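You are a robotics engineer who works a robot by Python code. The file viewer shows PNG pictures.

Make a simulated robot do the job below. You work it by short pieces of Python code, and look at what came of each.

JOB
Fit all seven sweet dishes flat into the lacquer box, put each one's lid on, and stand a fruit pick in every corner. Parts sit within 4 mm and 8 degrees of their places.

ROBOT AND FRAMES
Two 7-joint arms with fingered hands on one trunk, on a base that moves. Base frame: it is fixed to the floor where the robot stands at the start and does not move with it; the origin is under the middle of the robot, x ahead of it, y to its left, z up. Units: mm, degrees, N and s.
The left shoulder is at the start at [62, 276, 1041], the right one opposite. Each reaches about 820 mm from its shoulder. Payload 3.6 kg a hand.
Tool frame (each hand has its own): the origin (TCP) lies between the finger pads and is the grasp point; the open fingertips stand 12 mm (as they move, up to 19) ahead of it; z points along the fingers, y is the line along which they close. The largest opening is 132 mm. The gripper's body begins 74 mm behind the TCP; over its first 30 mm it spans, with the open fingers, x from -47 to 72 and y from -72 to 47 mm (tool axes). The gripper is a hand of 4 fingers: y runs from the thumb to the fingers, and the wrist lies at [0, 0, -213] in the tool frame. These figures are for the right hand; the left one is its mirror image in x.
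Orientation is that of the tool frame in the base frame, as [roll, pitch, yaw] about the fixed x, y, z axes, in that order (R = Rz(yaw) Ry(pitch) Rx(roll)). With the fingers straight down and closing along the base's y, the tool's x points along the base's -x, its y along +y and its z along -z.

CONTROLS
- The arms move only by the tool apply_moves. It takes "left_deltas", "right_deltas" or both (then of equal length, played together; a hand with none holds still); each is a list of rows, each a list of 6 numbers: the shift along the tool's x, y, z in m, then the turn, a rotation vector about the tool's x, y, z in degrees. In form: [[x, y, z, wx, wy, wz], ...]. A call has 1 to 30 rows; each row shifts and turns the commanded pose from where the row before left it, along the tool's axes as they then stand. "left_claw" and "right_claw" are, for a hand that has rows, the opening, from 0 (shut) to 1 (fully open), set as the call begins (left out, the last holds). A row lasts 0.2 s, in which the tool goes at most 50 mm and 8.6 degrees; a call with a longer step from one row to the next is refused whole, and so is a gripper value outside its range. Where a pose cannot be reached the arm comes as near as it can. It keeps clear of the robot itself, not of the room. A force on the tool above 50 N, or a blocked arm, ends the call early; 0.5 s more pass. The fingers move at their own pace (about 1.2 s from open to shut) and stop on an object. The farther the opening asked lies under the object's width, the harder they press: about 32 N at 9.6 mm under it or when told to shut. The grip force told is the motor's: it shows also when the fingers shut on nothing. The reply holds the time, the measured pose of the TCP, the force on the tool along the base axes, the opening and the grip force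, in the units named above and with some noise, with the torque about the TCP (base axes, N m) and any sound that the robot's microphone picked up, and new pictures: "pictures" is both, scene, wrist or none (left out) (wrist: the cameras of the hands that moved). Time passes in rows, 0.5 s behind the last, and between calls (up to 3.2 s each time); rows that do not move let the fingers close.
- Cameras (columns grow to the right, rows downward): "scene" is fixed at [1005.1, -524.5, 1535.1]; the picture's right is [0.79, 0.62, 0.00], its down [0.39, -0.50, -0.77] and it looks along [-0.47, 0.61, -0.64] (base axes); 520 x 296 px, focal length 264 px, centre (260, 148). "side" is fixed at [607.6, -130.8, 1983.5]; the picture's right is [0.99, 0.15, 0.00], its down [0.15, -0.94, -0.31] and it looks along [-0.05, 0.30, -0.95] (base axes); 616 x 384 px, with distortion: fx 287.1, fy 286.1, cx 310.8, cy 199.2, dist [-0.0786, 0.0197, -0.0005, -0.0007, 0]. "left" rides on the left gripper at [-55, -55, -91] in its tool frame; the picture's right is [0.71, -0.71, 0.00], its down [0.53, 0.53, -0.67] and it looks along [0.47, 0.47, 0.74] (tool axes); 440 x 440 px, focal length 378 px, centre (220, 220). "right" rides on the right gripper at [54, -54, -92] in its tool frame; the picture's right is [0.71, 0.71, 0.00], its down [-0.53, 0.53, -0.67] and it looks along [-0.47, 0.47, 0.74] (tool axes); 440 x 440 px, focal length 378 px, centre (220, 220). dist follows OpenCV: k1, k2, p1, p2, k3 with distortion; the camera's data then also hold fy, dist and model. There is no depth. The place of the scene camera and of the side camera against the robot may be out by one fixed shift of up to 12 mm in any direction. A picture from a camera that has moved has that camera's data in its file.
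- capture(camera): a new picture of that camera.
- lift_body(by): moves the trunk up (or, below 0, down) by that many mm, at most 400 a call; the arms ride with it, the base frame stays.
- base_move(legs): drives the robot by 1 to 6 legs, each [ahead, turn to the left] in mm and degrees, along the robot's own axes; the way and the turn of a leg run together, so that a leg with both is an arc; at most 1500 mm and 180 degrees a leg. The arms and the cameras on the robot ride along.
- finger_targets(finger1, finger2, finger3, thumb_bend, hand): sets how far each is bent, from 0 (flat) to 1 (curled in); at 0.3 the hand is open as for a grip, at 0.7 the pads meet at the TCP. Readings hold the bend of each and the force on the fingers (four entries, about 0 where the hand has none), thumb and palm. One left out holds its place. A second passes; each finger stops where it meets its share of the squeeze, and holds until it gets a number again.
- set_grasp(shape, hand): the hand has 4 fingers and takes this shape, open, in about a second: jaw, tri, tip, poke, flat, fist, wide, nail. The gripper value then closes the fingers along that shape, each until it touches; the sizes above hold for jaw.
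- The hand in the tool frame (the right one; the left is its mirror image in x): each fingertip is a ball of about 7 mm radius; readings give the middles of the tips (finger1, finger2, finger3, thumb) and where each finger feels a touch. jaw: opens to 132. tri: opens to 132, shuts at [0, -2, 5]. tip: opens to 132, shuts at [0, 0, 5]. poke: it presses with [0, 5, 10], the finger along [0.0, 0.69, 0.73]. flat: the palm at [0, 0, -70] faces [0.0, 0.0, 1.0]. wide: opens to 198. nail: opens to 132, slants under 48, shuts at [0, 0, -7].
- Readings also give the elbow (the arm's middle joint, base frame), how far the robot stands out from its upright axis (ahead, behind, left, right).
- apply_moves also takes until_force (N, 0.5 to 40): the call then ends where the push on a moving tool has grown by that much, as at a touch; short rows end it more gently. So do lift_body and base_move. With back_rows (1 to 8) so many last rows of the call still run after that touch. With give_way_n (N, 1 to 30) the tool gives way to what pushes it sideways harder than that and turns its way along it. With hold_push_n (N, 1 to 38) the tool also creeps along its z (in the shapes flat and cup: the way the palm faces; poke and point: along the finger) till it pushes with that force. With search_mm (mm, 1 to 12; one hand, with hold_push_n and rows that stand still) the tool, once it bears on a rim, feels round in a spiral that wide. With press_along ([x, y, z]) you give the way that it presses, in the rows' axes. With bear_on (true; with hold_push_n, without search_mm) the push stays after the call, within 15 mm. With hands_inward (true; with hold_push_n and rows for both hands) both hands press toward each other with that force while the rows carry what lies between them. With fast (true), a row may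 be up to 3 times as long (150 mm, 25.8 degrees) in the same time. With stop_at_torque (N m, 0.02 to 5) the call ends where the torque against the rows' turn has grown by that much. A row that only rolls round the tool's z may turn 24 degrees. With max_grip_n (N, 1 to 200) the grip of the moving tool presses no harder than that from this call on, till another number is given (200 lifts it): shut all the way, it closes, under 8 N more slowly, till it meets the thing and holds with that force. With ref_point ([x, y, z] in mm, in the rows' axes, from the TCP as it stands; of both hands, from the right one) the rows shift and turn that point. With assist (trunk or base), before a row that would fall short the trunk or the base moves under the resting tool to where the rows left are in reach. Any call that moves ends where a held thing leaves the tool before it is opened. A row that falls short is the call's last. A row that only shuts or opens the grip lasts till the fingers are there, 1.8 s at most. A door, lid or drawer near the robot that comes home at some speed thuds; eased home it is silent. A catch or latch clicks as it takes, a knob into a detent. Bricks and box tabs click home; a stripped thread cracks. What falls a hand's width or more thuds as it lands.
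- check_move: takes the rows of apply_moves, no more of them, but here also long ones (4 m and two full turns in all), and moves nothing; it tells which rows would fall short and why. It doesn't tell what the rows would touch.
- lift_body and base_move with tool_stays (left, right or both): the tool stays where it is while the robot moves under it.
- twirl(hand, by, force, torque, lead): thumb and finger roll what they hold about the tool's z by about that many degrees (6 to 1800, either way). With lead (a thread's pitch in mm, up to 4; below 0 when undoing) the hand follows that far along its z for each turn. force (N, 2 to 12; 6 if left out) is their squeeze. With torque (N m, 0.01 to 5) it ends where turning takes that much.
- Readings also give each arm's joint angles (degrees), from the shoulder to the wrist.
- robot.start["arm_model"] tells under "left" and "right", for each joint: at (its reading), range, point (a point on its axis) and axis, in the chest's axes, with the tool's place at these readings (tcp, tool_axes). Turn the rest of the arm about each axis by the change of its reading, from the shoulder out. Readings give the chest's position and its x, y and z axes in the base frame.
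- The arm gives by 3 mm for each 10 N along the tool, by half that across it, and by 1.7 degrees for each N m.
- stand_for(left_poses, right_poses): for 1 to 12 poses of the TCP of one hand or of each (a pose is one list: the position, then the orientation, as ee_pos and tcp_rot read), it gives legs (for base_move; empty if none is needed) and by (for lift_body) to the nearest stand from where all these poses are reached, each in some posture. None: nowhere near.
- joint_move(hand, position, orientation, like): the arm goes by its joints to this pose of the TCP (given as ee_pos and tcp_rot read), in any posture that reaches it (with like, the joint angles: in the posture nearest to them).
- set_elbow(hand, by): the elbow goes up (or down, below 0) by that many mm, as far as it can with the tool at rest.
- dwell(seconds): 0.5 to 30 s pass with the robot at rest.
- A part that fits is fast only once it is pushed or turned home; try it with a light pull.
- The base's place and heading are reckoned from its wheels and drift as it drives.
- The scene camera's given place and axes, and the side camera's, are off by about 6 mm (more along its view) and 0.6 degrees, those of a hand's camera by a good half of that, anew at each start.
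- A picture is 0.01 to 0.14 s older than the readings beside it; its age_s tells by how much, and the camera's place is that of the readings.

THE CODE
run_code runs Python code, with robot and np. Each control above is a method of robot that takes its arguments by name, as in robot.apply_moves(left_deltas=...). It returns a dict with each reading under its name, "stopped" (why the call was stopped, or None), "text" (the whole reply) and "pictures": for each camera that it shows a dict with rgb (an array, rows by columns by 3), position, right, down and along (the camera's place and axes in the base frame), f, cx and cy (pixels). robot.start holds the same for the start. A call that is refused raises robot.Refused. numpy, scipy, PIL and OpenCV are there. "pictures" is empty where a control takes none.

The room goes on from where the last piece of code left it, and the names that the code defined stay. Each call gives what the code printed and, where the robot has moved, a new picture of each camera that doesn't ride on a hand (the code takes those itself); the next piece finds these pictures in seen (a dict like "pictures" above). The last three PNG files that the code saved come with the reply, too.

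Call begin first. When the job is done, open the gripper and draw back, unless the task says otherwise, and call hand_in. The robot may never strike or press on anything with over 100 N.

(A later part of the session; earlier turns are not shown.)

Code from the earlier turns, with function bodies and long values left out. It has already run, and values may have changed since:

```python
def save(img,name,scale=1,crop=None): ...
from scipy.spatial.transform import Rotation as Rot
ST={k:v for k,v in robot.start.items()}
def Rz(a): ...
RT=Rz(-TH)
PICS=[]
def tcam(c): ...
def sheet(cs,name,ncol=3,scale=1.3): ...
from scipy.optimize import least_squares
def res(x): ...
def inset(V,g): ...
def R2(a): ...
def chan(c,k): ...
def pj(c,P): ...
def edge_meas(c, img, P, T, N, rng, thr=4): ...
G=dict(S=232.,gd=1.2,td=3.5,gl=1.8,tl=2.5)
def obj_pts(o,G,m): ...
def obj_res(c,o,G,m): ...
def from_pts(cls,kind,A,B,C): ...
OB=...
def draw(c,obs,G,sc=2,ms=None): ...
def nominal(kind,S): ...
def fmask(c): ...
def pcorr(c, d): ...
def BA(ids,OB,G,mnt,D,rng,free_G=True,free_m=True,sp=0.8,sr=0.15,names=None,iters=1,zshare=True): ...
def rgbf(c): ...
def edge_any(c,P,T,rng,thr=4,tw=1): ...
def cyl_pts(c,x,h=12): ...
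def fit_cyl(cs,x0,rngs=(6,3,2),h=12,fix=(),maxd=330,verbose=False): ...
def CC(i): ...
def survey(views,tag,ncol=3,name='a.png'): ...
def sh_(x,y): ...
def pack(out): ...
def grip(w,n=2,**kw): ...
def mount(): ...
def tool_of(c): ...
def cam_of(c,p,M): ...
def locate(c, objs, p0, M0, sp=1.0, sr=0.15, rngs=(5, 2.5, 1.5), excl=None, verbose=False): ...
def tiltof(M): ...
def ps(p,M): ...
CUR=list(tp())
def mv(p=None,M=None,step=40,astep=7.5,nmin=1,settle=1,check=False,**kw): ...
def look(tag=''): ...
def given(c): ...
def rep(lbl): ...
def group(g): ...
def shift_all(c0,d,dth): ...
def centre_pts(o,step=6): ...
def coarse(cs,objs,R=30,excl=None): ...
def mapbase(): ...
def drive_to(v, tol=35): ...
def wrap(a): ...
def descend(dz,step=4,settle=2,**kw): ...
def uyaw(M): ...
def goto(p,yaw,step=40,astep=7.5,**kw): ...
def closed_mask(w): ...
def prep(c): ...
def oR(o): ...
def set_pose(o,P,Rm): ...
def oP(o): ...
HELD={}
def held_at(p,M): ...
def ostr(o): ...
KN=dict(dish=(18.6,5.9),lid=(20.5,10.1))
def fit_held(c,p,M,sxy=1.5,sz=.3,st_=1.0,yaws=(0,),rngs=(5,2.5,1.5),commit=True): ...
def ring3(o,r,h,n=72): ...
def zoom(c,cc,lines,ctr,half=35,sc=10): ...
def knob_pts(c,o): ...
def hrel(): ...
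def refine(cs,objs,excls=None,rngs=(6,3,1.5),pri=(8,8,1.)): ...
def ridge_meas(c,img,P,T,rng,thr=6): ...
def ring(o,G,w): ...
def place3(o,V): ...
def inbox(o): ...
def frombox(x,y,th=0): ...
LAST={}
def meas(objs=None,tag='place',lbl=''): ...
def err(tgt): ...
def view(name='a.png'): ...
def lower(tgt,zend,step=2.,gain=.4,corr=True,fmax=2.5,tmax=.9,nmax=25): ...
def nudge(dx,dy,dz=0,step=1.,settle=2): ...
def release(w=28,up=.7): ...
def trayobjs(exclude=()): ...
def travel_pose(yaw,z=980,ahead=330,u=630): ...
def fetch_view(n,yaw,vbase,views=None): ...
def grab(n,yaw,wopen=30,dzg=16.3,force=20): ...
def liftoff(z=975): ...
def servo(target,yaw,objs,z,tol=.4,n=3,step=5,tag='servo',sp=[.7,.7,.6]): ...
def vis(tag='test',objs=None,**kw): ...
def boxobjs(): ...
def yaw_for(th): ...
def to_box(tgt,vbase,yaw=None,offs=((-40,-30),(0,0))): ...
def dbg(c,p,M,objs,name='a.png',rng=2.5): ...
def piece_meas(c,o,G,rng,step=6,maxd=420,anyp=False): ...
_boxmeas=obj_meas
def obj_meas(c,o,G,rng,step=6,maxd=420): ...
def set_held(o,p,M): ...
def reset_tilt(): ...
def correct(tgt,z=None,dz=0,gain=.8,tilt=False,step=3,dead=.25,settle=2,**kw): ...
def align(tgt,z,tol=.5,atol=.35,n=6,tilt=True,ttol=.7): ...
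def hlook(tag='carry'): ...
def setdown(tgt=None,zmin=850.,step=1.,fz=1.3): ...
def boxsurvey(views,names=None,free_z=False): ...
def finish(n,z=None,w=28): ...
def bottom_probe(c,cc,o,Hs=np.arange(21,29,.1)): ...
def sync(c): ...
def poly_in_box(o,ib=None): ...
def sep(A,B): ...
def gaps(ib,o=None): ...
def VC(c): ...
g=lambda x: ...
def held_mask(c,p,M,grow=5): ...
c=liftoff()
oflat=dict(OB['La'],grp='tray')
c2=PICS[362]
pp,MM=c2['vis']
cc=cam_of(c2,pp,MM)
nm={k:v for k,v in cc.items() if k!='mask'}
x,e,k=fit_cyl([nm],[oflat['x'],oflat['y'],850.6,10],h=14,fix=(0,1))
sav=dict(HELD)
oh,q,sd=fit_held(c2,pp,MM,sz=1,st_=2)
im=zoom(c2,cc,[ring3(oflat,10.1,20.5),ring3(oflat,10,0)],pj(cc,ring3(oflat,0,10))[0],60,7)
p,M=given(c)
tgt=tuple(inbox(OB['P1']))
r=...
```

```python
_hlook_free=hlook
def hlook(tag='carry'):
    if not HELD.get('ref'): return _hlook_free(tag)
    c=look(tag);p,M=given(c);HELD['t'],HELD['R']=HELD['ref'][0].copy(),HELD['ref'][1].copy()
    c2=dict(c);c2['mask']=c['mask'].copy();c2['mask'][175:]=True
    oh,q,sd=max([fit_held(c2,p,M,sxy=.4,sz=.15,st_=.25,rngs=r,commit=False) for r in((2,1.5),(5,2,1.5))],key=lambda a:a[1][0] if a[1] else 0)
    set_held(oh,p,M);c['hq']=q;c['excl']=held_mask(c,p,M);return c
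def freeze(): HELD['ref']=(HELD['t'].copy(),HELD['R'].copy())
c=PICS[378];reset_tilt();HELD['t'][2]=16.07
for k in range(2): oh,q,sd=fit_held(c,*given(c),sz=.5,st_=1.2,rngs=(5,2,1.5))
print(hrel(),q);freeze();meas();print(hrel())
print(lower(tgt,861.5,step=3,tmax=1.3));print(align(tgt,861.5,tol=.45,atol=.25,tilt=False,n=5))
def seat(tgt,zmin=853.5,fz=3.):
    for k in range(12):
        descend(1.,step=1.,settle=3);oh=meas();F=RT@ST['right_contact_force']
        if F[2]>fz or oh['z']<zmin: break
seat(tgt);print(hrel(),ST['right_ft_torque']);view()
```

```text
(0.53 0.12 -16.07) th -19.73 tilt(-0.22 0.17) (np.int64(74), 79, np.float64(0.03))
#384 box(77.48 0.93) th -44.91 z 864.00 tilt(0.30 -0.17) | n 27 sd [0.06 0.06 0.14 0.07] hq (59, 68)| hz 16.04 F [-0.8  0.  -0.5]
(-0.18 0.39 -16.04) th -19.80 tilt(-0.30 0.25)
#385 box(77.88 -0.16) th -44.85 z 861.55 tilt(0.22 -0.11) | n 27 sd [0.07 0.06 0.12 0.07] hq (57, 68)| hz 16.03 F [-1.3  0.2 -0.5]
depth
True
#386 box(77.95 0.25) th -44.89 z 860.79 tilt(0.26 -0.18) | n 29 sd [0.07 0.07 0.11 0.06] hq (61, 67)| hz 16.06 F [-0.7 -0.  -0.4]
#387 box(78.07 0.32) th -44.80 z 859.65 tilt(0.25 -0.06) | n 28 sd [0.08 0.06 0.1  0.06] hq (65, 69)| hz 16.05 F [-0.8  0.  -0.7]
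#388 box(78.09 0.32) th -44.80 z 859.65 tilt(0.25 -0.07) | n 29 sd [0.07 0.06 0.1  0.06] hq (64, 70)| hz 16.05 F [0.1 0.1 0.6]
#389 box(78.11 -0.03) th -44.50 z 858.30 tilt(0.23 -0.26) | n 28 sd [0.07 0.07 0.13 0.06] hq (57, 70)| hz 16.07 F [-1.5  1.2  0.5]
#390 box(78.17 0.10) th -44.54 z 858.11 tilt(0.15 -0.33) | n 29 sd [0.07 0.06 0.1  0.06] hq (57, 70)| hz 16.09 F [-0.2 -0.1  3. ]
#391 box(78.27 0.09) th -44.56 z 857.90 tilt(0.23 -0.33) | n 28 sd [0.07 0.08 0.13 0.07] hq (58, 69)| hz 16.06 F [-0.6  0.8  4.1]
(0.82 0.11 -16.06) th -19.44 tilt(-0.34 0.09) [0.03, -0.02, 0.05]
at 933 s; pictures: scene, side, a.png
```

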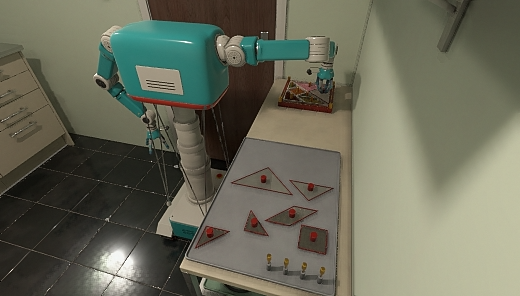

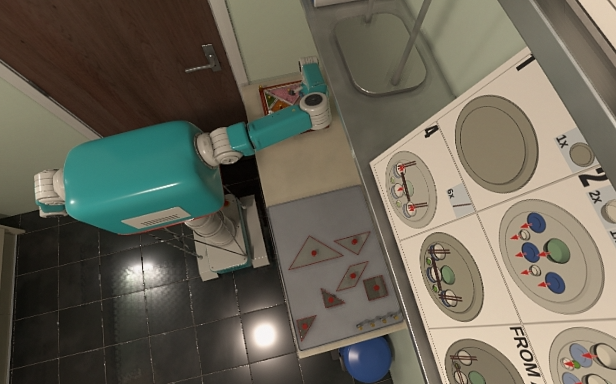

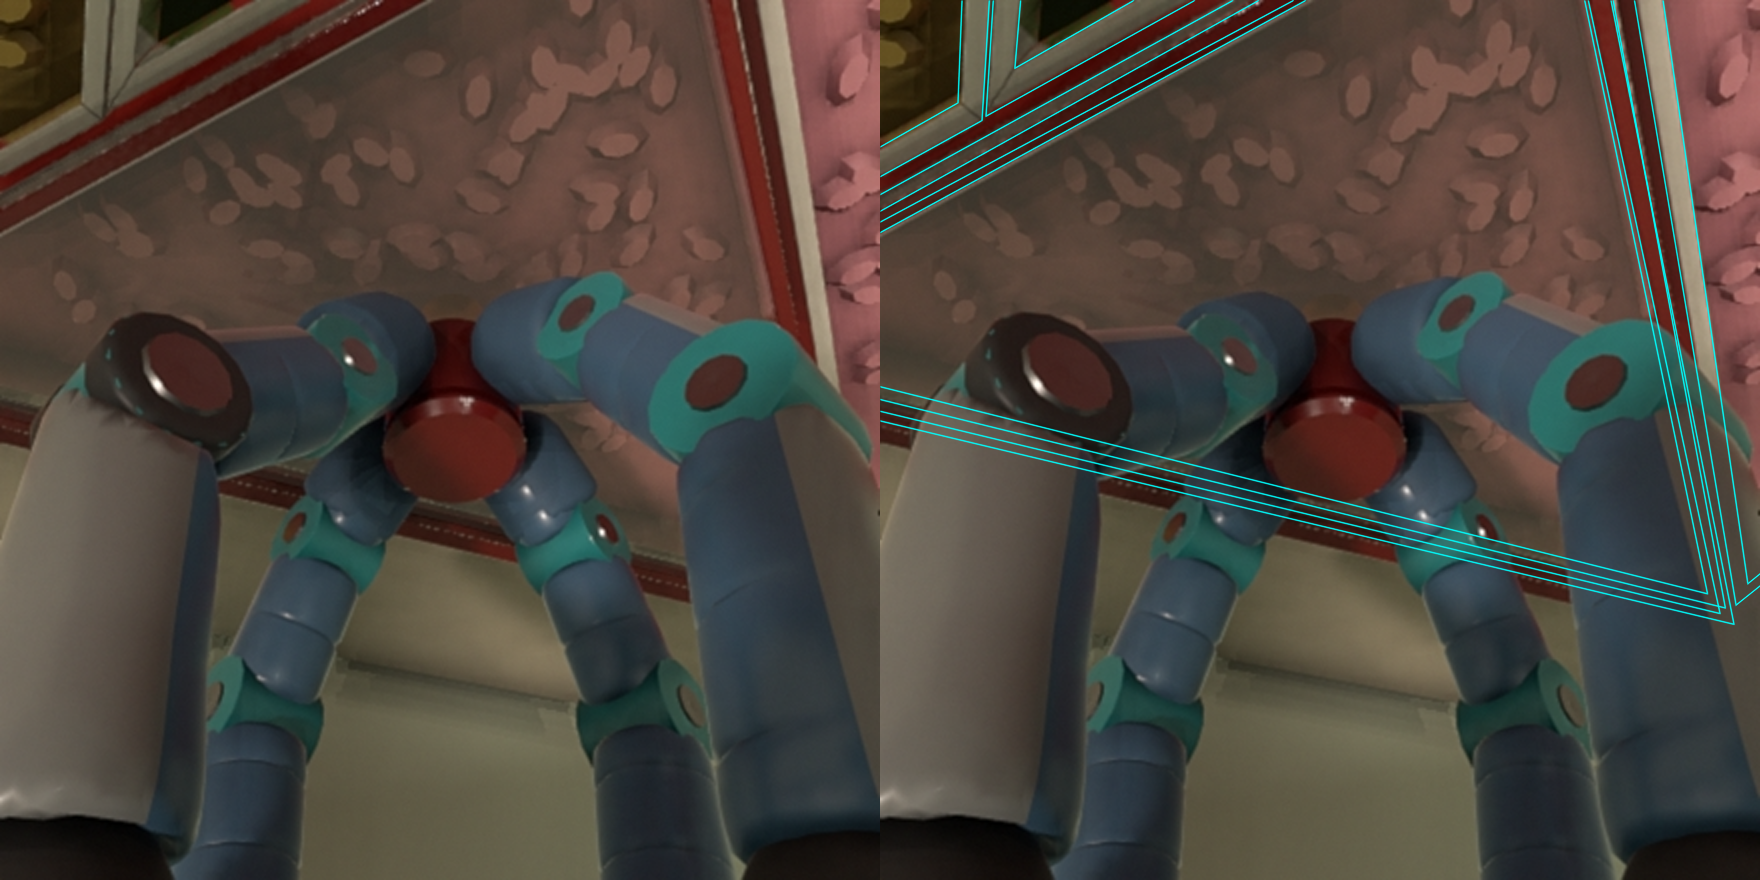

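```python
descend(-1.2,step=1,settle=2);meas()
for k in range(3):
    mv(CUR[0],Rz(-.3)@CUR[1],settle=3);meas()
    if LAST['ib'][2]<-45.25: break
seat(tgt,fz=4.);print(hrel(),ST['right_ft_torque']);print(ST['text'][-300:]);view()
```

```text
#392 box(77.77 0.42) th -44.55 z 858.24 tilt(0.20 -0.23) | n 30 sd [0.07 0.06 0.1  0.06] hq (63, 70)| hz 16.04 F [ 0.7 -0.9  1.8]
#393 box(77.24 -0.54) th -45.20 z 856.47 tilt(0.18 -0.16) | n 29 sd [0.07 0.08 0.13 0.07] hq (64, 70)| hz 16.05 F [-0.4 -0.1 -1.4]
#394 box(77.28 -0.18) th -45.23 z 856.77 tilt(0.19 -0.17) | n 30 sd [0.07 0.07 0.12 0.06] hq (63, 69)| hz 16.08 F [-0.4  0.2 -0.1]
#395 box(77.42 0.50) th -45.52 z 856.67 tilt(0.20 -0.19) | n 33 sd [0.05 0.05 0.1  0.06] hq (62, 71)| hz 16.07 F [-1.1 -0.2  0.2]
#396 box(78.02 0.08) th -45.17 z 856.16 tilt(0.11 -0.23) | n 35 sd [0.06 0.07 0.12 0.06] hq (63, 70)| hz 16.03 F [-0.1 -0.5  1.9]
#397 box(78.00 0.30) th -45.19 z 856.00 tilt(0.14 -0.23) | n 32 sd [0.06 0.07 0.12 0.07] hq (61, 68)| hz 16.04 F [ 1.1 -1.2  2. ]
#398 box(78.01 0.43) th -45.20 z 855.82 tilt(0.15 -0.26) | n 32 sd [0.05 0.06 0.12 0.06] hq (60, 69)| hz 16.03 F [ 0.  -2.4  4.6]
(0.57 0.27 -16.03) th -19.09 tilt(-0.29 0.16) [-0.01, -0.02, 0.03]
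out the tool's z of: [150.0, -190.0]
trunk travel left (down, up): [-432.0, 244.0]
robot x, y, heading: [39.8, 131.5, 109.9]
stands out: [389.0, 257.0, 554.0, 690.0]
chest position: [36.8, 136.3, 1155.6]
chest axes: [[-0.3396, 0.9402, -0.0263], [-0.9405, -0.3397, -0.0003], [-0.0092, 0.0246, 0.9997]]
at 943 s; pictures: scene, side, a.png
```

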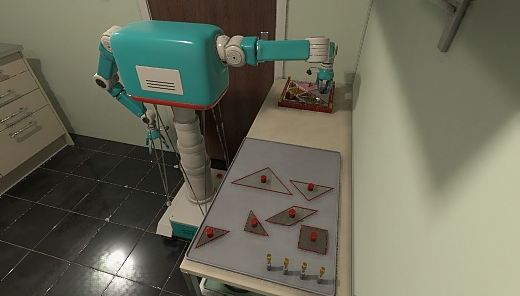

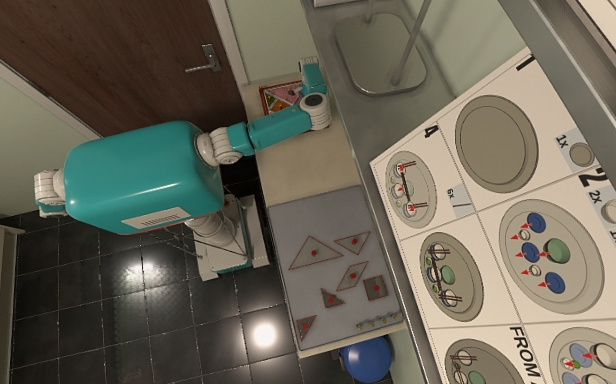

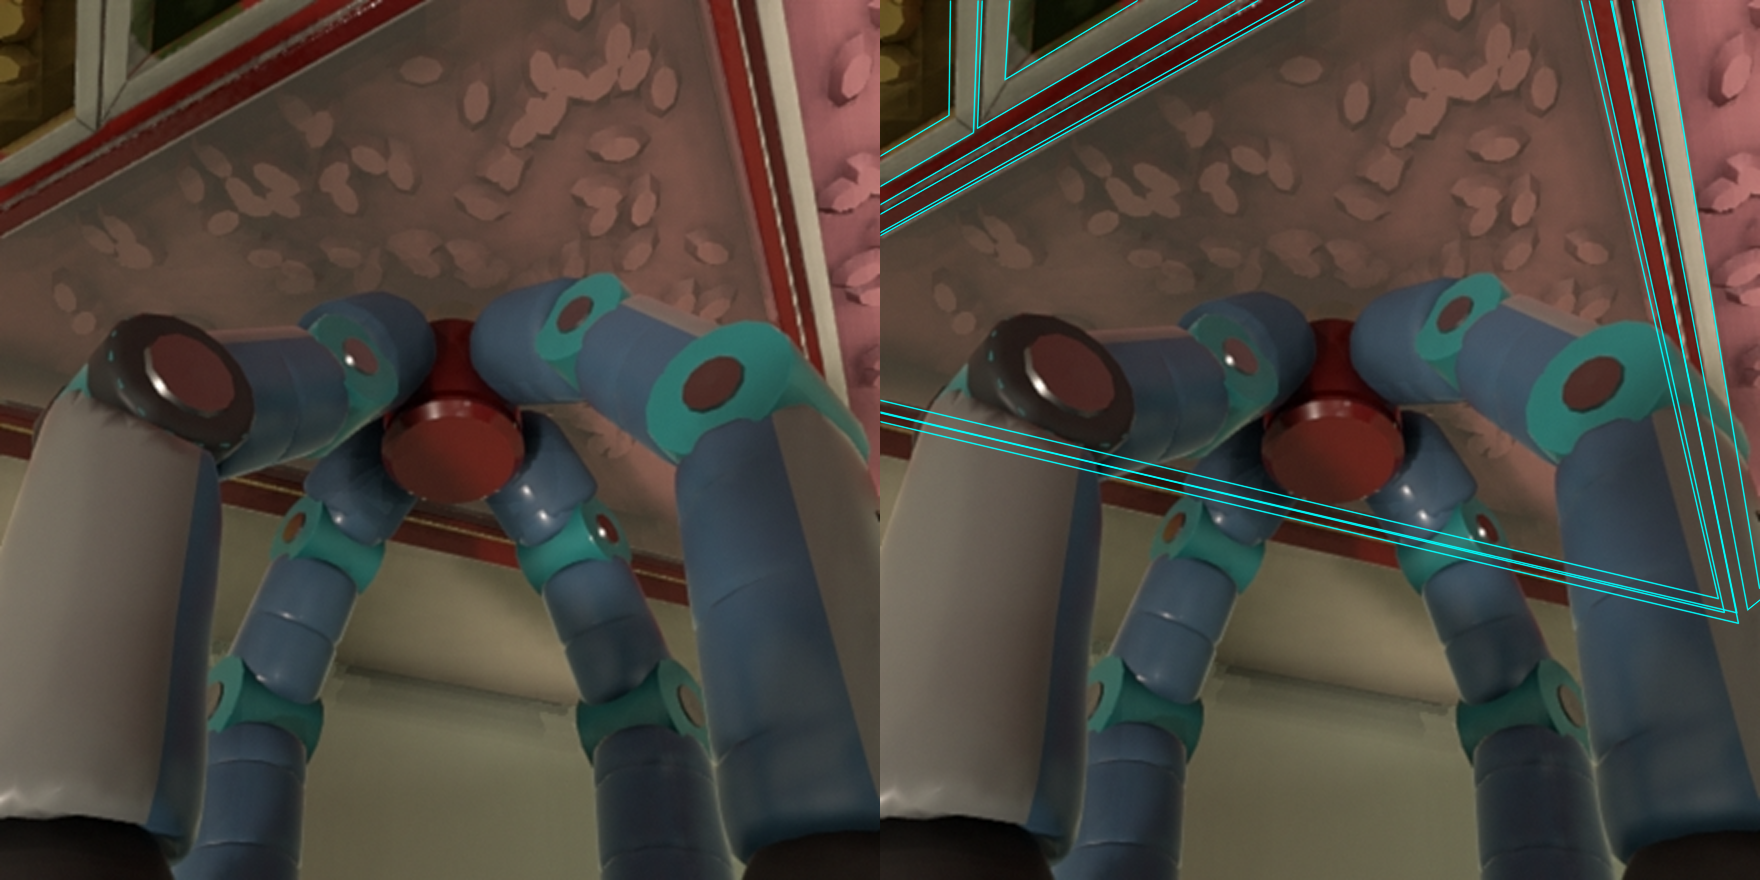

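```python
def press(f=9.):
    n=0
    for k in range(5):
        descend(.8,step=1.,settle=3);n+=.8;F=RT@ST['right_contact_force']
        s=[l for l in ST['text'].split('\n') if 'sound' in l.lower() or 'click' in l.lower()]
        if s: print(s)
        if F[2]>f: break
    meas(lbl='pressed ');descend(-n,step=1.,settle=3);meas(lbl='eased ')
press();print(ST['text'])
LZ=856.2
def finish_lid(n,dish,w=32):
    finish(n,z=LZ,w=w);HELD.clear();OB[dish]['hidden']=True;OB[n]['on']=dish
finish_lid('La','P1');cs=boxsurvey([(0,0,-45),(20,30,-100),(30,-20,30)]);sync(cs[-1])
```

```text
OFF [748.92 406.63 871.3 ] yaw -30.10 tilt [ 0.37 -0.56] wanted [749.68 407.39 866.32] yaw -30.30 tilt [ 0.43 -0.61]
pressed #399 box(77.84 0.46) th -45.14 z 855.52 tilt(0.29 -0.25) | n 31 sd [0.07 0.06 0.1  0.06] hq (59, 64)| hz 16.06 F [-0.  -3.1 10. ]
eased #400 box(77.52 0.49) th -45.21 z 855.99 tilt(0.21 -0.19) | n 29 sd [0.07 0.07 0.11 0.06] hq (51, 67)| hz 16.05 F [-0.3 -3.4  3. ]
time: 949.7
left_ee_pos: [-315.2, 141.4, 467.7]
left_tcp_rot: [-179.8, -0.2, -70.1]
left_contact_force: [0.6, -0.6, -1.0]
left_mean force: [-0.22, 0.14, 0.12]
left_ft_torque: [0.0, -0.02, 0.03]
left_grip_width: 131.9
left_grip_force: 0.1
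left_shape: jaw
left_bend: [0.3, 0.3, 0.3, 0.3]
left_finger forces: [0.1, 0.0, 0.0, 0.0, 0.0, 0.0]
left_fingertips: [[-71.9, 0.4, 4.5], [0.0, 72.7, 5.2], [73.0, -0.1, 5.0], [-0.3, -73.0, 4.7]]
left_joint angles: [13.9, 46.2, -90.4, 83.6, -161.0, 38.3, -10.6]
left_elbow: [-447.4, 55.4, 925.7]
right_ee_pos: [527.0, 669.8, 872.1]
right_tcp_rot: [179.4, 0.4, 173.0]
right_contact_force: [1.1, -3.2, 3.0]
right_mean force: [0.91, -1.14, 3.89]
right_ft_torque: [-0.02, -0.03, 0.05]
right_grip_width: 16.4
right_grip_force: 16.2
right_shape: jaw
right_bend: [0.66, 0.66, 0.66, 0.65]
right_finger forces: [15.4, 16.0, 15.1, 0.1, 17.4, 0.0]
right_fingertips: [[14.6, 0.2, 4.7], [0.4, 13.7, 4.7], [-14.6, -0.1, 5.6], [-0.8, -12.9, 5.4]]
right_touch: [[9.5, -1.0, 4.7], [0.2, 10.3, 4.9], [-10.3, 0.6, 3.7], [0.2, -10.1, 4.6]]
right_joint angles: [9.0, 95.0, -26.0, 86.2, 96.2, -71.2, 23.3]
right_elbow: [575.1, 399.3, 1174.7]
right joints allow a turn about the tool's z of: [150.0, -190.0]
trunk travel left (down, up): [-432.0, 244.0]
robot x, y, heading: [39.8, 131.5, 109.9]
stands out: [389.0, 257.0, 554.0, 690.0]
chest position: [37.9, 136.8, 1155.9]
chest axes: [[-0.3396, 0.9402, -0.0264], [-0.9405, -0.3397, -0.0002], [-0.0092, 0.0247, 0.9997]]
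released 31.6 [0.1, 0.0, 0.0, 0.1, 0.1, 0.0] [ 0.   0.3 -0.1]
OFF [672.48 410.15 984.6 ] yaw -45.10 tilt [-0.  0.] wanted [672.01 411.2  990.  ] yaw -45.00 tilt [0. 0.]
refine [-1.11 -0.34  0.04] sd [0.33 0.32 0.04] pts [(510, 549), (497, 562), (440, 448)] max corr [0.99 0.56 0.78 0.02 0.06 0.08]
P2 [-0.22 78.08 44.99] z 853.21
La [ 76.44   0.18 -45.18] z 858.78
Dm [-7.730e+01 -7.766e+01 -3.000e-02] z 853.55
Ds1 [   0.24  -39.22 -135.17] z 852.92
Dp [ 28.66 -86.76  -0.35] z 853.45
Dq [-56.63  -0.12  45.1 ] z 853.10
Ds2 [-96.74  58.43 135.09] z 853.51
at 964 s; pictures: scene, side, a.png
```

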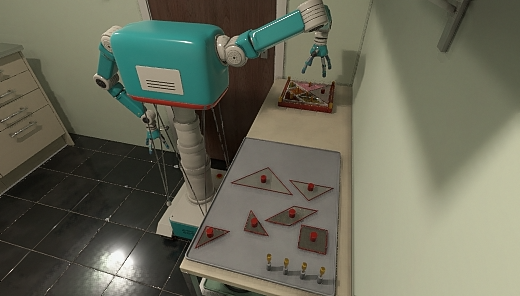

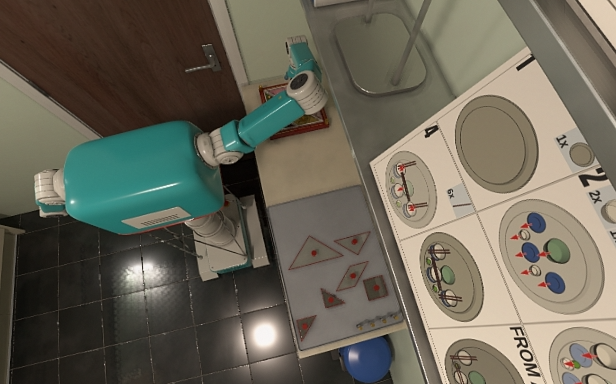

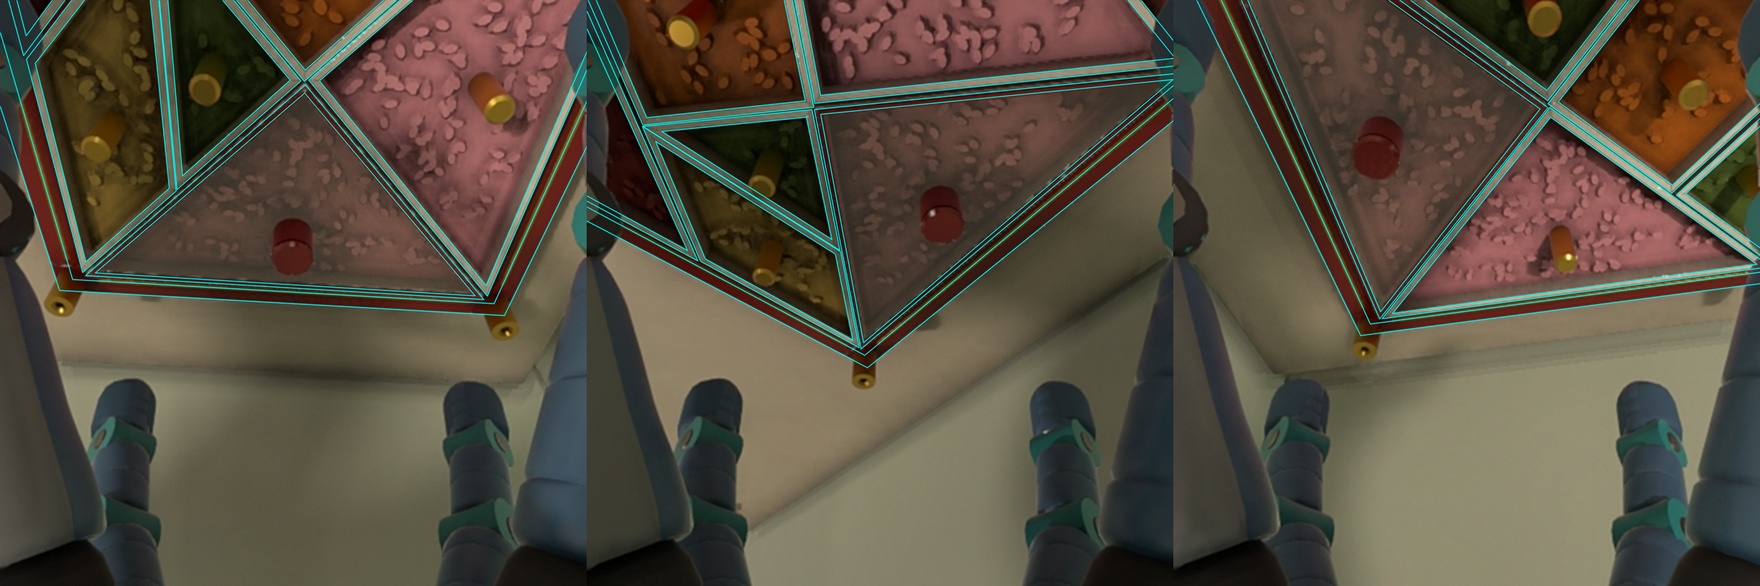

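```python
def knob_check(cs,n,h=None):
    o=OB[n];hh,r=KN[o['cls']];cc=[CC(c['id']) for c in cs]
    x,e,k=fit_cyl(cc,[o['x'],o['y'],o['z']+hh,r],rngs=(5,3,1.5),fix=(3,),h=12)
    ib=inbox(dict(o,x=x[0],y=x[1]));print(n,'knob at',ib[:2].round(2),'base z %.2f'%(x[2]-hh),'res',None if e is None else round(e,2),'views',k);return x
for n in('La','P2','Dp','Ds1'): knob_check(cs,n)
c=cs[0];dbg(c,*c['vis'],[OB['La']],rng=3)
```

```text
La knob at [77.69  0.24] base z 855.54 res 0.37 views 3
P2 knob at [-7.000e-02  7.839e+01] base z 852.38 res 0.29 views 2
Dp knob at [ 28.68 -86.64] base z 853.27 res 0.33 views 2
Ds1 knob at [  0.1  -39.23] base z 853.86 res 0.15 views 3
La side 1 ring 0 n 104 res mean -1.78 sd 0.41
La side 0 ring 1 n 71 res mean -0.99 sd 0.13
La side 2 ring 1 n 71 res mean -1.15 sd 0.10
at 964 s; pictures: a.png
```

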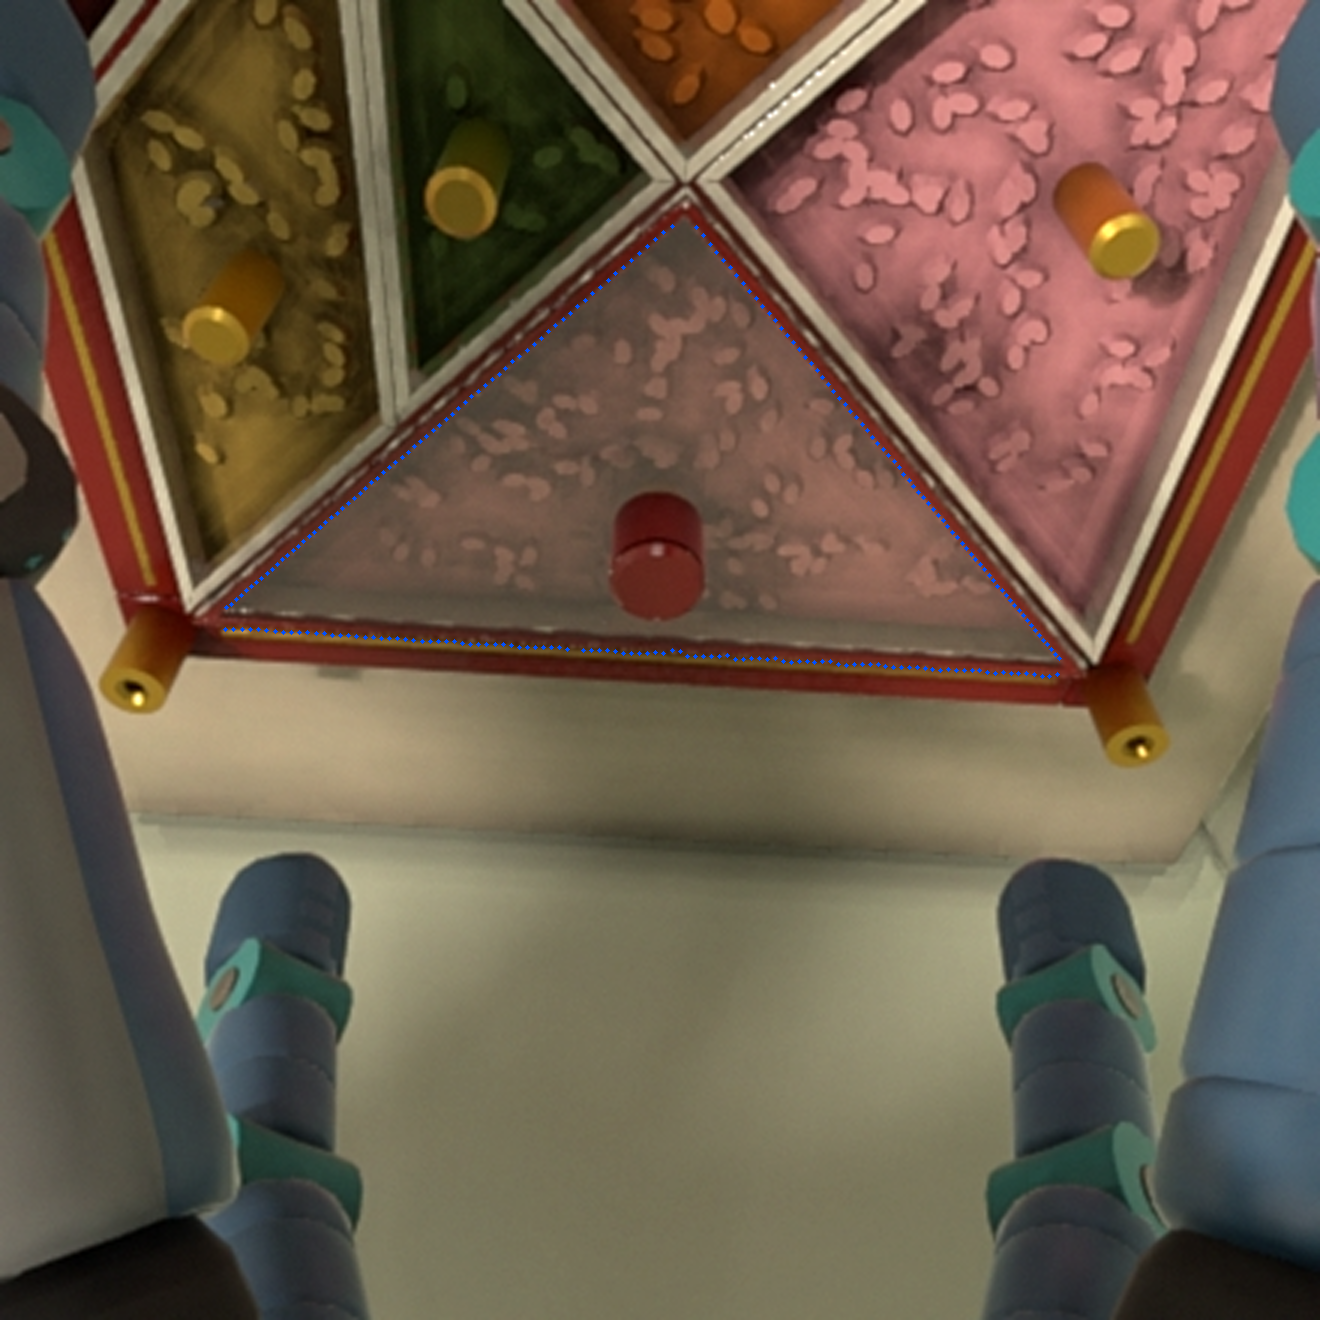

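```python
OB['La'].update(x=OB['P1']['x'],y=OB['P1']['y'],th=OB['P1']['th'])
def obj_meas(c,o,G,rng,step=6,maxd=420):
    if o['cls']=='box': return _boxmeas(c,o,G,rng,step,maxd)
    m=piece_meas(c,o,G,rng,step,maxd,anyp=(o.get('held') or (rng<=2 and not o.get('on'))))
    if m is not None and o.get('on'):
        s=m['w']==1;m={k:v[s] for k,v in m.items()} if s.sum()>2 else None
    return m
b=OB['box'];ccs=[CC(c['id']) for c in cs]
for sx,sy in((1,-1),(1,1)):
    T=frombox(126*sx,126*sy);x,e,k=fit_cyl(ccs,[T[0],T[1],870,7.65],rngs=(4,2,1.5),h=10,maxd=400);print(inbox(dict(b,x=x[0],y=x[1]))[:2].round(2),x[2:].round(2),e,k)
SOCKZ=869.8
def cyls(objs):
    out=[]
    for o in objs:
        if o['cls']=='box':
            for sx in(-1,1):
                for sy in(-1,1):
                    T=R2(o['th'])@[126.2*sx,126.2*sy];out.append([o['x']+T[0],o['y']+T[1],SOCKZ,7.65])
        elif o['cls'] in KN: out.append([o['x'],o['y'],o['z']+KN[o['cls']][0],KN[o['cls']][1]])
    return out
def locate(c,objs,p0,M0,sp=1.,sr=.15,rngs=(5,2.5,1.5),excl=None,verbose=False):
    prep(c);d=np.zeros(6);sp=np.ones(3)*sp;sr=np.ones(3)*sr
    def mk(d): return cam_of(c,p0+d[:3],Rot.from_rotvec(np.radians(d[3:])).as_matrix()@M0)
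    for rng in rngs:
        cc=mk(d)
        if excl is not None: cc['mask']=c['mask']|excl
        ms=[(o,obj_meas(cc,o,G,rng,step=4)) for o in objs];ms=[(obj_pts(o,G,m),m['q'],m['n'],np.full(len(m['f']),1/.5)) for o,m in ms if m is not None]
        for x in cyls(objs):
            if np.linalg.norm(x[:3]-cc['position'])>260 or np.linalg.norm(x[:2]-cc['position'][:2])<25: continue
            P,T=cyl_pts(cc,np.array(x),10);q,nn,ok,b_=edge_any(cc,P,T,min(rng,4),thr=6)
            if ok.sum()>5: ms.append((P[ok],q[ok],nn[ok],np.full(ok.sum(),1/1.2)))
        if not ms: return p0,M0,None,0,None
        P,q,n,wt=[np.concatenate([a[k] for a in ms]) for k in range(4)];fs=max(.3,rng/5)
        def f(d):
            r=((pj(mk(d),P)-q)*n).sum(1);r=np.sign(r)*fs*np.sqrt(np.log1p((r/fs)**2));return np.r_[r*wt,d[:3]/sp,d[3:]/sr]
        s=least_squares(f,d);d=s.x
    r=((pj(mk(d),P)-q)*n).sum(1);sd=np.sqrt(np.diag(np.linalg.inv(s.jac.T@s.jac)))
    return p0+d[:3],Rot.from_rotvec(np.radians(d[3:])).as_matrix()@M0,np.median(abs(r)),int((abs(r)<.7).sum()),sd
def boxsurvey(views):
    b=OB['box'];cs=[]
    for dx,dy,y in views:
        goto([b['x']+dx,b['y']+dy,990],y);cs.append(look('box'))
    refine(cs,boxobjs())
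    for c in cs: c['vis']=locate(c,boxobjs(),*c['vis'],sp=.5,sr=.07,rngs=(2,1.5))[:2]
    cc=[VC(c) for c in cs]
    for o in boxobjs():
        if o['cls']=='box': continue
        hh,r=KN[o['cls']];x,e,k=fit_cyl(cc,[o['x'],o['y'],o['z']+hh,r],rngs=(5,3,1.5),fix=(3,),h=12)
        print(o['name'],'knob off',(x[:2]-[o['x'],o['y']]).round(2),'base z %.2f'%(x[2]-hh),'views',k)
    sheet([c['rgb'] for c in cs],'a.png',len(cs),4/len(cs));return cs
def Fm(): return RT@np.array(ST.get('right_mean force',ST['right_contact_force']))
cs=fetch_view('Lb',-115,-580,views=(60,0));sync(cs[-1])
c1,p,M=grab('Lb',-115,wopen=38,dzg=16.3,force=16);c=liftoff();sync(c)
tgt=tuple(inbox(OB['P2']));cs=to_box(tgt,150,offs=((0,-50),(0,0)))
meas();print(align(tgt,895,tol=1.2,atol=.6,ttol=.6));print(align(tgt,883,tol=.6,atol=.35,ttol=.5));view()
```

```text
[ 126.64 -126.41] [868.88   7.77] 0.10182632015541412 2
[126.25 126.06] [869.33   7.66] 0.08522884145190945 2
base [  42.9 -576.5   85.8] map [  61.6 -582.6   88.9]
coarse [-2.  -0.5] 0 score 6909 next 2314
refine [ 1.32  0.13 -0.14] sd [0.41 0.4  0.05] pts [(262, 265), (301, 309)] max corr [0.81 0.27 0.2  0.02 0.08 0.04]
  servo 406 [ 546.83 -254.41  872.9 ] yaw -115.00 tilt [-0.02 -0.03] err [ 0.19 -1.16  1.54] n 88 [0.08 0.06 0.14]
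  servo 407 [ 547.11 -255.01  874.25] yaw -114.93 tilt [-0.04 -0.17] err [-0.09 -0.56  0.2 ] n 87 [0.08 0.06 0.15]
  servo 408 [ 547.51 -254.58  847.12] yaw -114.96 tilt [-0.09 -0.11] err [ 0.5  -1.23 -0.68] n 77 [0.06 0.05 0.11]
  servo 409 [ 547.57 -255.11  847.52] yaw -114.96 tilt [-0.08 -0.1 ] err [ 0.44 -0.71 -1.07] n 74 [0.06 0.05 0.11]
  servo 410 [ 547.83 -255.76  846.82] yaw -114.95 tilt [-0.1  -0.07] err [ 0.18 -0.05 -0.37] n 76 [0.06 0.05 0.11]
t 986.8 p [ 548.  -254.7  846. ] yaw -114.9 tilt [-0.2 -0.1] F [-0.3 -0.5 -0.8] w 38.2 g 0.1 q [ 16  85 -28 111  80 -78 139] elb [ 632. -523. 1122.] stop None
grip 24.1 [11.9, 11.2, 12.2, 0.0, 11.2, 0.0] [[13.5, -0.4, 3.1], [0.1, 13.7, 1.6], [-13.6, -0.4, 2.6], [-0.1, -14.5, 2.9]]
(547.16 -256.37 831.02) th -135.85 tilt(-0.12 -0.48) (np.int64(76), 79, np.float64(0.08)) (0.82 -0.38 -15.80) th -20.91 tilt(0.38 0.15)
lifted (0.80 -0.42 -15.89) th -20.75 tilt(-0.33 0.42) (np.int64(73), 79, np.float64(0.08)) [-0.   0.2 -1.5]
up (0.75 -0.42 -15.86) th -20.44 tilt(-0.47 0.39) (np.int64(73), 79, np.float64(0.07)) [-0.4  0.6 -0.7]
turned (0.72 -0.55 -15.92) th -20.18 tilt(-0.97 0.09) (np.int64(75), 79, np.float64(0.03))
t 1004.1 p [ 629.6 -250.6  975.5] yaw 61.2 tilt [-0.3 -0.2] F [-0.   0.4 -0.2] w 24.1 g 16.0 q [ 14  96 -11  98  96 -90 -54] elb [ 638. -540. 1187.] stop None
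base [ 91.  164.1  86.2] map [ 68.9 158.8  89.5]
(0.81 -0.56 -15.97) th -19.97 tilt(-0.57 0.18) (np.int64(74), 79, np.float64(0.06))
coarse [ 1.5 -3. ] -0.7 score 1869 next 1121
refine [-0.25 -1.16  0.36] sd [0.4  0.4  0.06] pts [(106, 112), (94, 102)] max corr [0.42 0.27 1.06 0.02 0.02 0.03]
t 1012.6 p [676.6 488.2 942.1] yaw 61.3 tilt [-0.3 -0.2] F [ 0.4  0.6 -0.5] w 23.5 g 15.7 q [ 13  92 -13  98  92 -88 -53] elb [ 685.  202. 1167.] stop None
#417 box(-2.69 81.84) th 45.77 z 927.00 tilt(-0.56 -0.55) | n 114 sd [0.13 0.11 0.12 0.04] hq (73, 79)| hz 15.97 F [ 0.4  0.6 -0.5]
#418 box(-0.94 79.35) th 45.33 z 894.66 tilt(-0.19 -0.39) | n 67 sd [0.09 0.08 0.14 0.05] hq (68, 78)| hz 15.95 F [-0.8  0.  -0.4]
#419 box(-0.73 78.78) th 45.29 z 894.67 tilt(-0.35 -0.03) | n 72 sd [0.1  0.08 0.12 0.05] hq (70, 77)| hz 15.98 F [ 1.  -0.1 -0.5]
True
#420 box(-1.37 78.84) th 45.44 z 882.96 tilt(-0.17 0.31) | n 57 sd [0.08 0.07 0.14 0.06] hq (72, 77)| hz 16.04 F [ 1.  -0.2 -1.3]
#421 box(-0.94 78.13) th 45.12 z 883.30 tilt(-0.03 -0.21) | n 61 sd [0.08 0.07 0.14 0.05] hq (67, 77)| hz 16.07 F [-0.4  0.3 -0.5]
#422 box(-0.06 78.27) th 45.14 z 882.70 tilt(0.11 0.05) | n 41 sd [0.19 0.22 0.25 0.06] hq (69, 78)| hz 16.05 F [-0.9 -0.6 -0.9]
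True
at 1019 s; pictures: scene, side, b.png, a.png
```

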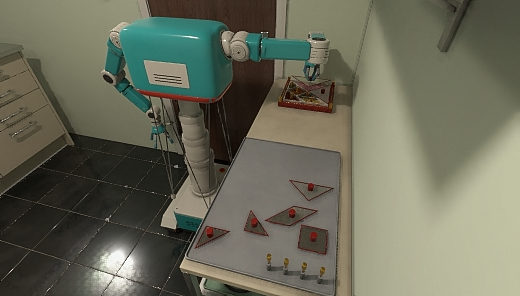

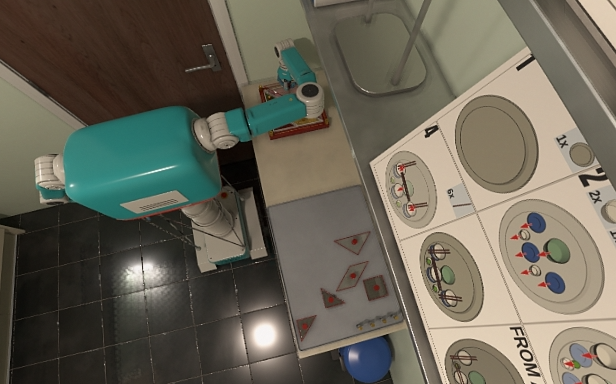

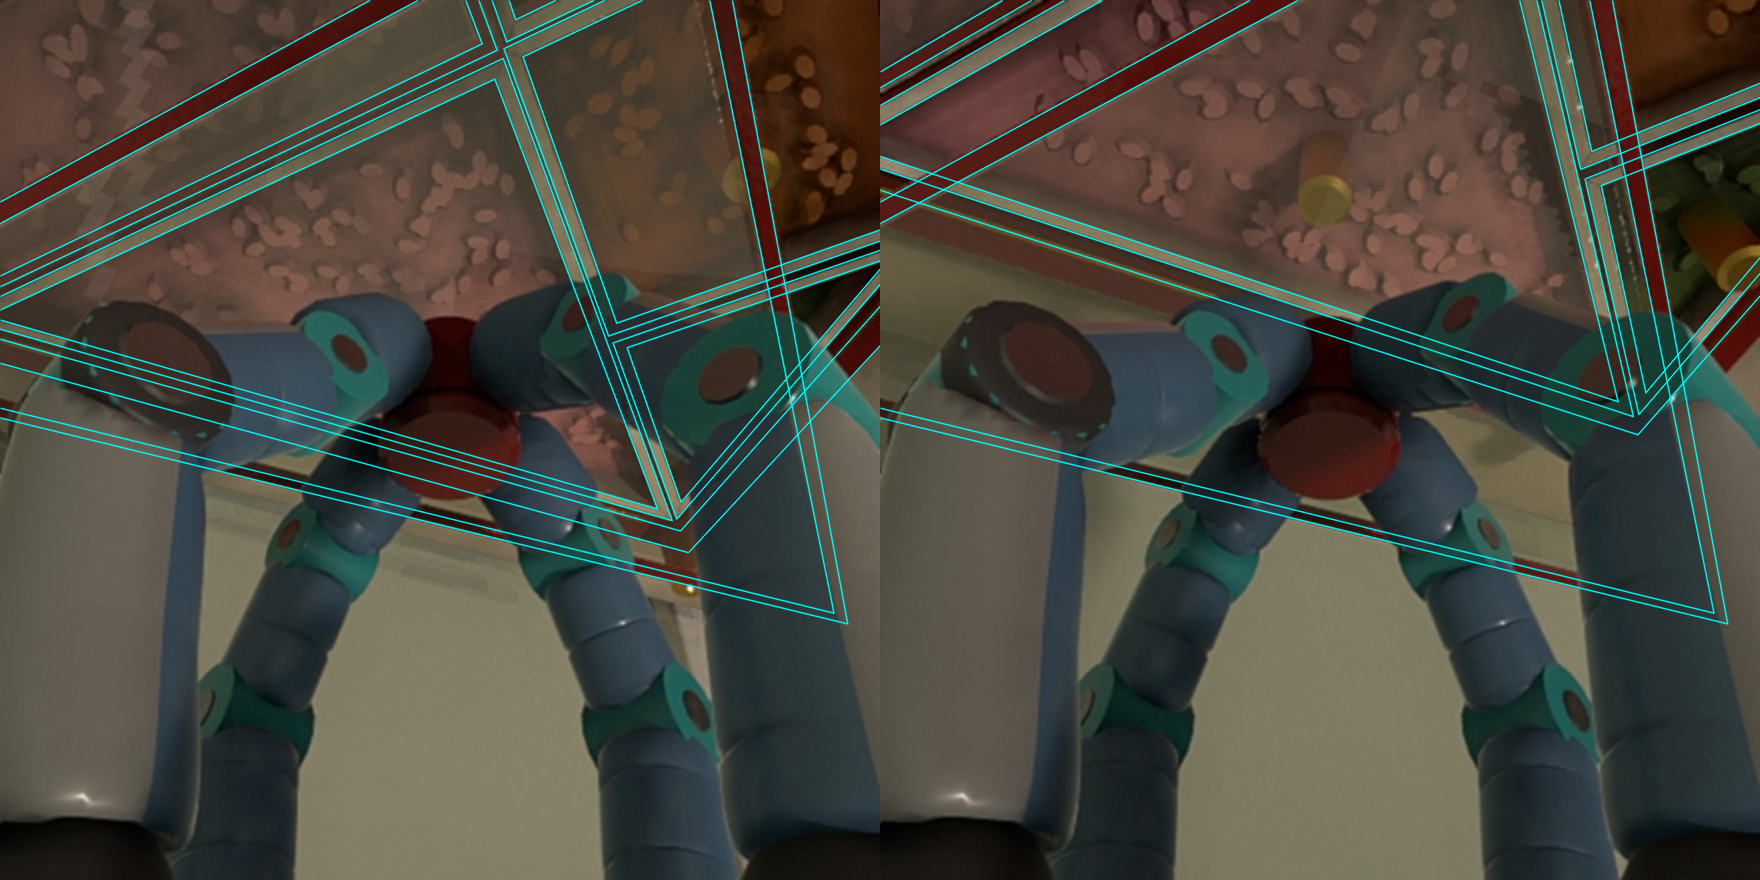

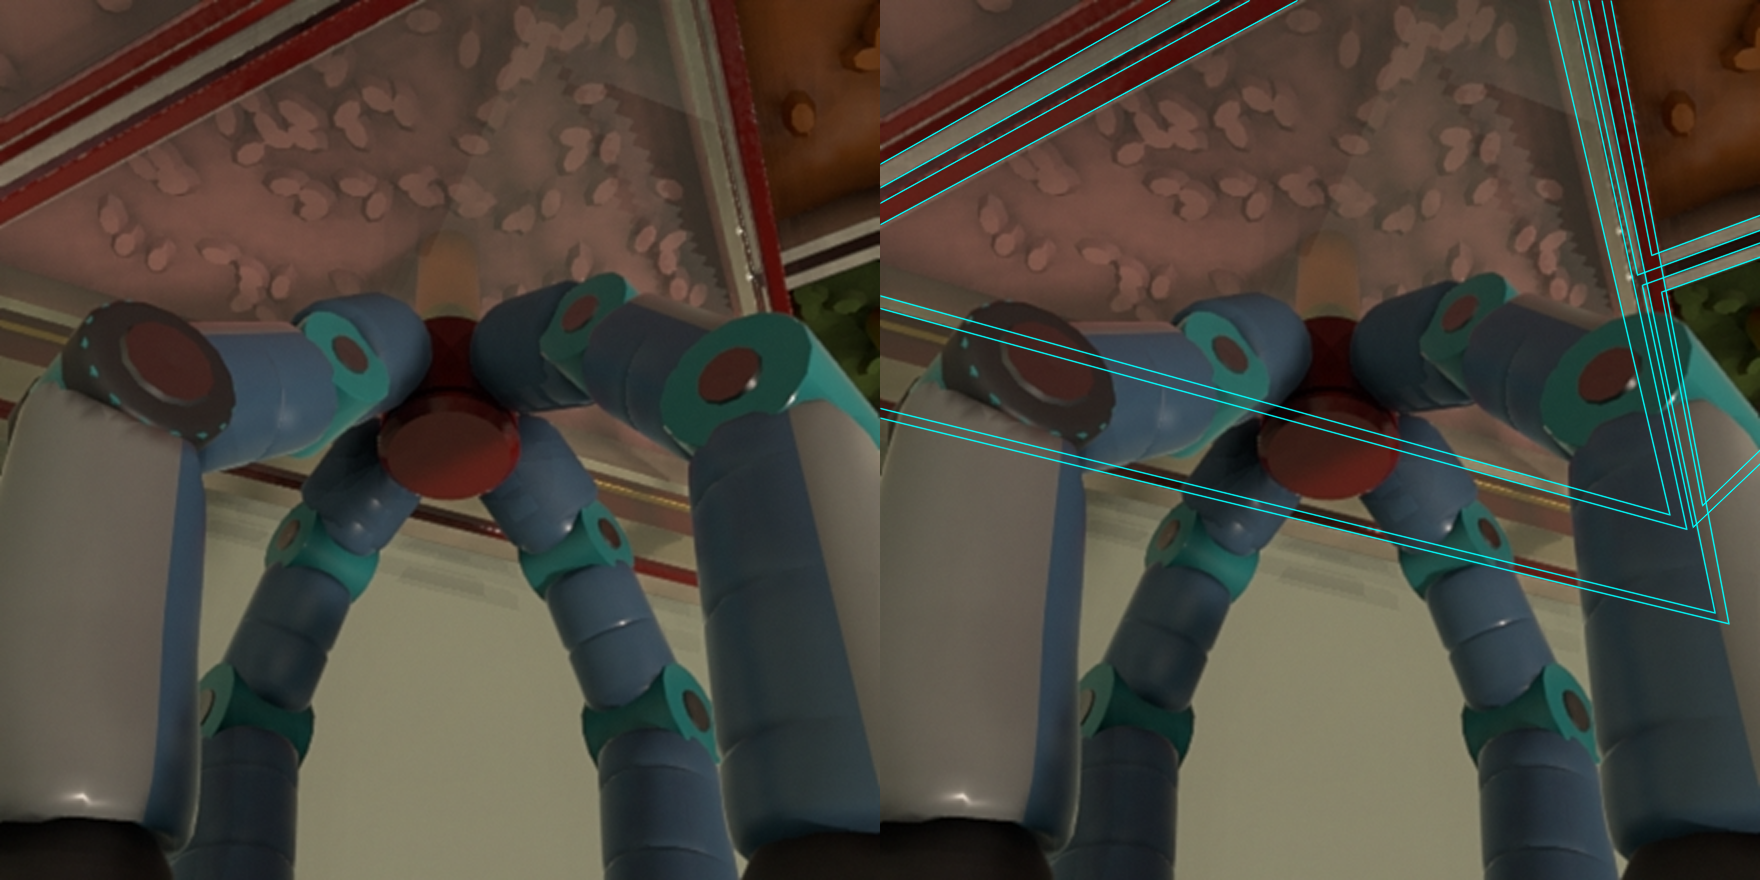

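```python
import inspect
meas()
freeze()
lower(tgt,870,step=2.5,tmax=1.3)
lower(tgt,861.5,step=3,tmax=1.3)
align(tgt,861.5,tol=.45,atol=.25,tilt=False,n=5)
```

```text
#423 box(-0.20 78.10) th 45.14 z 882.84 tilt(0.13 0.05) | n 44 sd [0.1  0.11 0.16 0.06] hq (69, 78)| hz 16.06 F [-0.9 -0.6 -0.9]
#424 box(0.35 78.36) th 45.04 z 880.46 tilt(0.09 -0.05) | n 27 sd [0.24 0.4  0.44 0.07] hq (55, 65)| hz 16.04 F [-0.2  0.4 -0.6]
#425 box(0.04 78.28) th 45.12 z 878.48 tilt(-0.02 0.01) | n 24 sd [0.26 0.4  0.44 0.07] hq (59, 66)| hz 16.04 F [-0.2  0.4 -0.1]
#426 box(0.13 78.90) th 45.14 z 875.22 tilt(0.15 -0.03) | n 23 sd [0.23 0.41 0.44 0.07] hq (54, 66)| hz 16.05 F [-0.5  0.  -0.5]
#427 box(-0.17 77.70) th 45.16 z 874.36 tilt(0.03 -0.01) | n 18 sd [0.24 0.41 0.44 0.07] hq (54, 62)| hz 16.06 F [ 0.5  0.3 -0.7]
#428 box(-0.41 78.99) th 45.23 z 871.87 tilt(0.13 0.02) | n 16 sd [0.24 0.41 0.44 0.07] hq (60, 67)| hz 16.04 F [-0.2 -0.4  0. ]
#429 box(-0.15 77.99) th 45.18 z 870.08 tilt(0.19 -0.03) | n 17 sd [0.23 0.2  0.27 0.08] hq (61, 68)| hz 16.02 F [-0.9 -0.3 -1.2]
#430 box(-0.15 77.98) th 45.21 z 867.15 tilt(0.08 0.04) | n 24 sd [0.24 0.19 0.27 0.08] hq (62, 68)| hz 16.02 F [ 0.1  0.6 -0.6]
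#431 box(-0.55 77.87) th 45.26 z 863.14 tilt(0.08 -0.01) | n 18 sd [0.29 0.22 0.37 0.08] hq (60, 67)| hz 16.02 F [ 0.2 -0.2 -0.5]
#432 box(-0.09 77.68) th 45.26 z 861.29 tilt(0.09 0.07) | n 21 sd [0.26 0.21 0.24 0.07] hq (61, 67)| hz 16.03 F [-0.3 -0.2 -0.8]
#433 box(-0.35 78.49) th 45.30 z 861.73 tilt(0.14 -0.11) | n 13 sd [0.34 0.25 0.46 0.08] hq (52, 67)| hz 15.99 F [ 0.3  0.7 -0.7]
#434 box(0.65 77.61) th 44.80 z 862.07 tilt(-0.01 0.03) | n 17 sd [0.39 0.36 0.31 0.08] hq (60, 68)| hz 16.01 F [-0.2 -0.1 -0.6]
#435 box(-0.43 78.40) th 44.82 z 861.18 tilt(0.04 0.03) | n 18 sd [0.31 0.26 0.28 0.08] hq (58, 68)| hz 16.01 F [ 0.1  0.3 -0.6]
at 1036 s; pictures: scene, side
```

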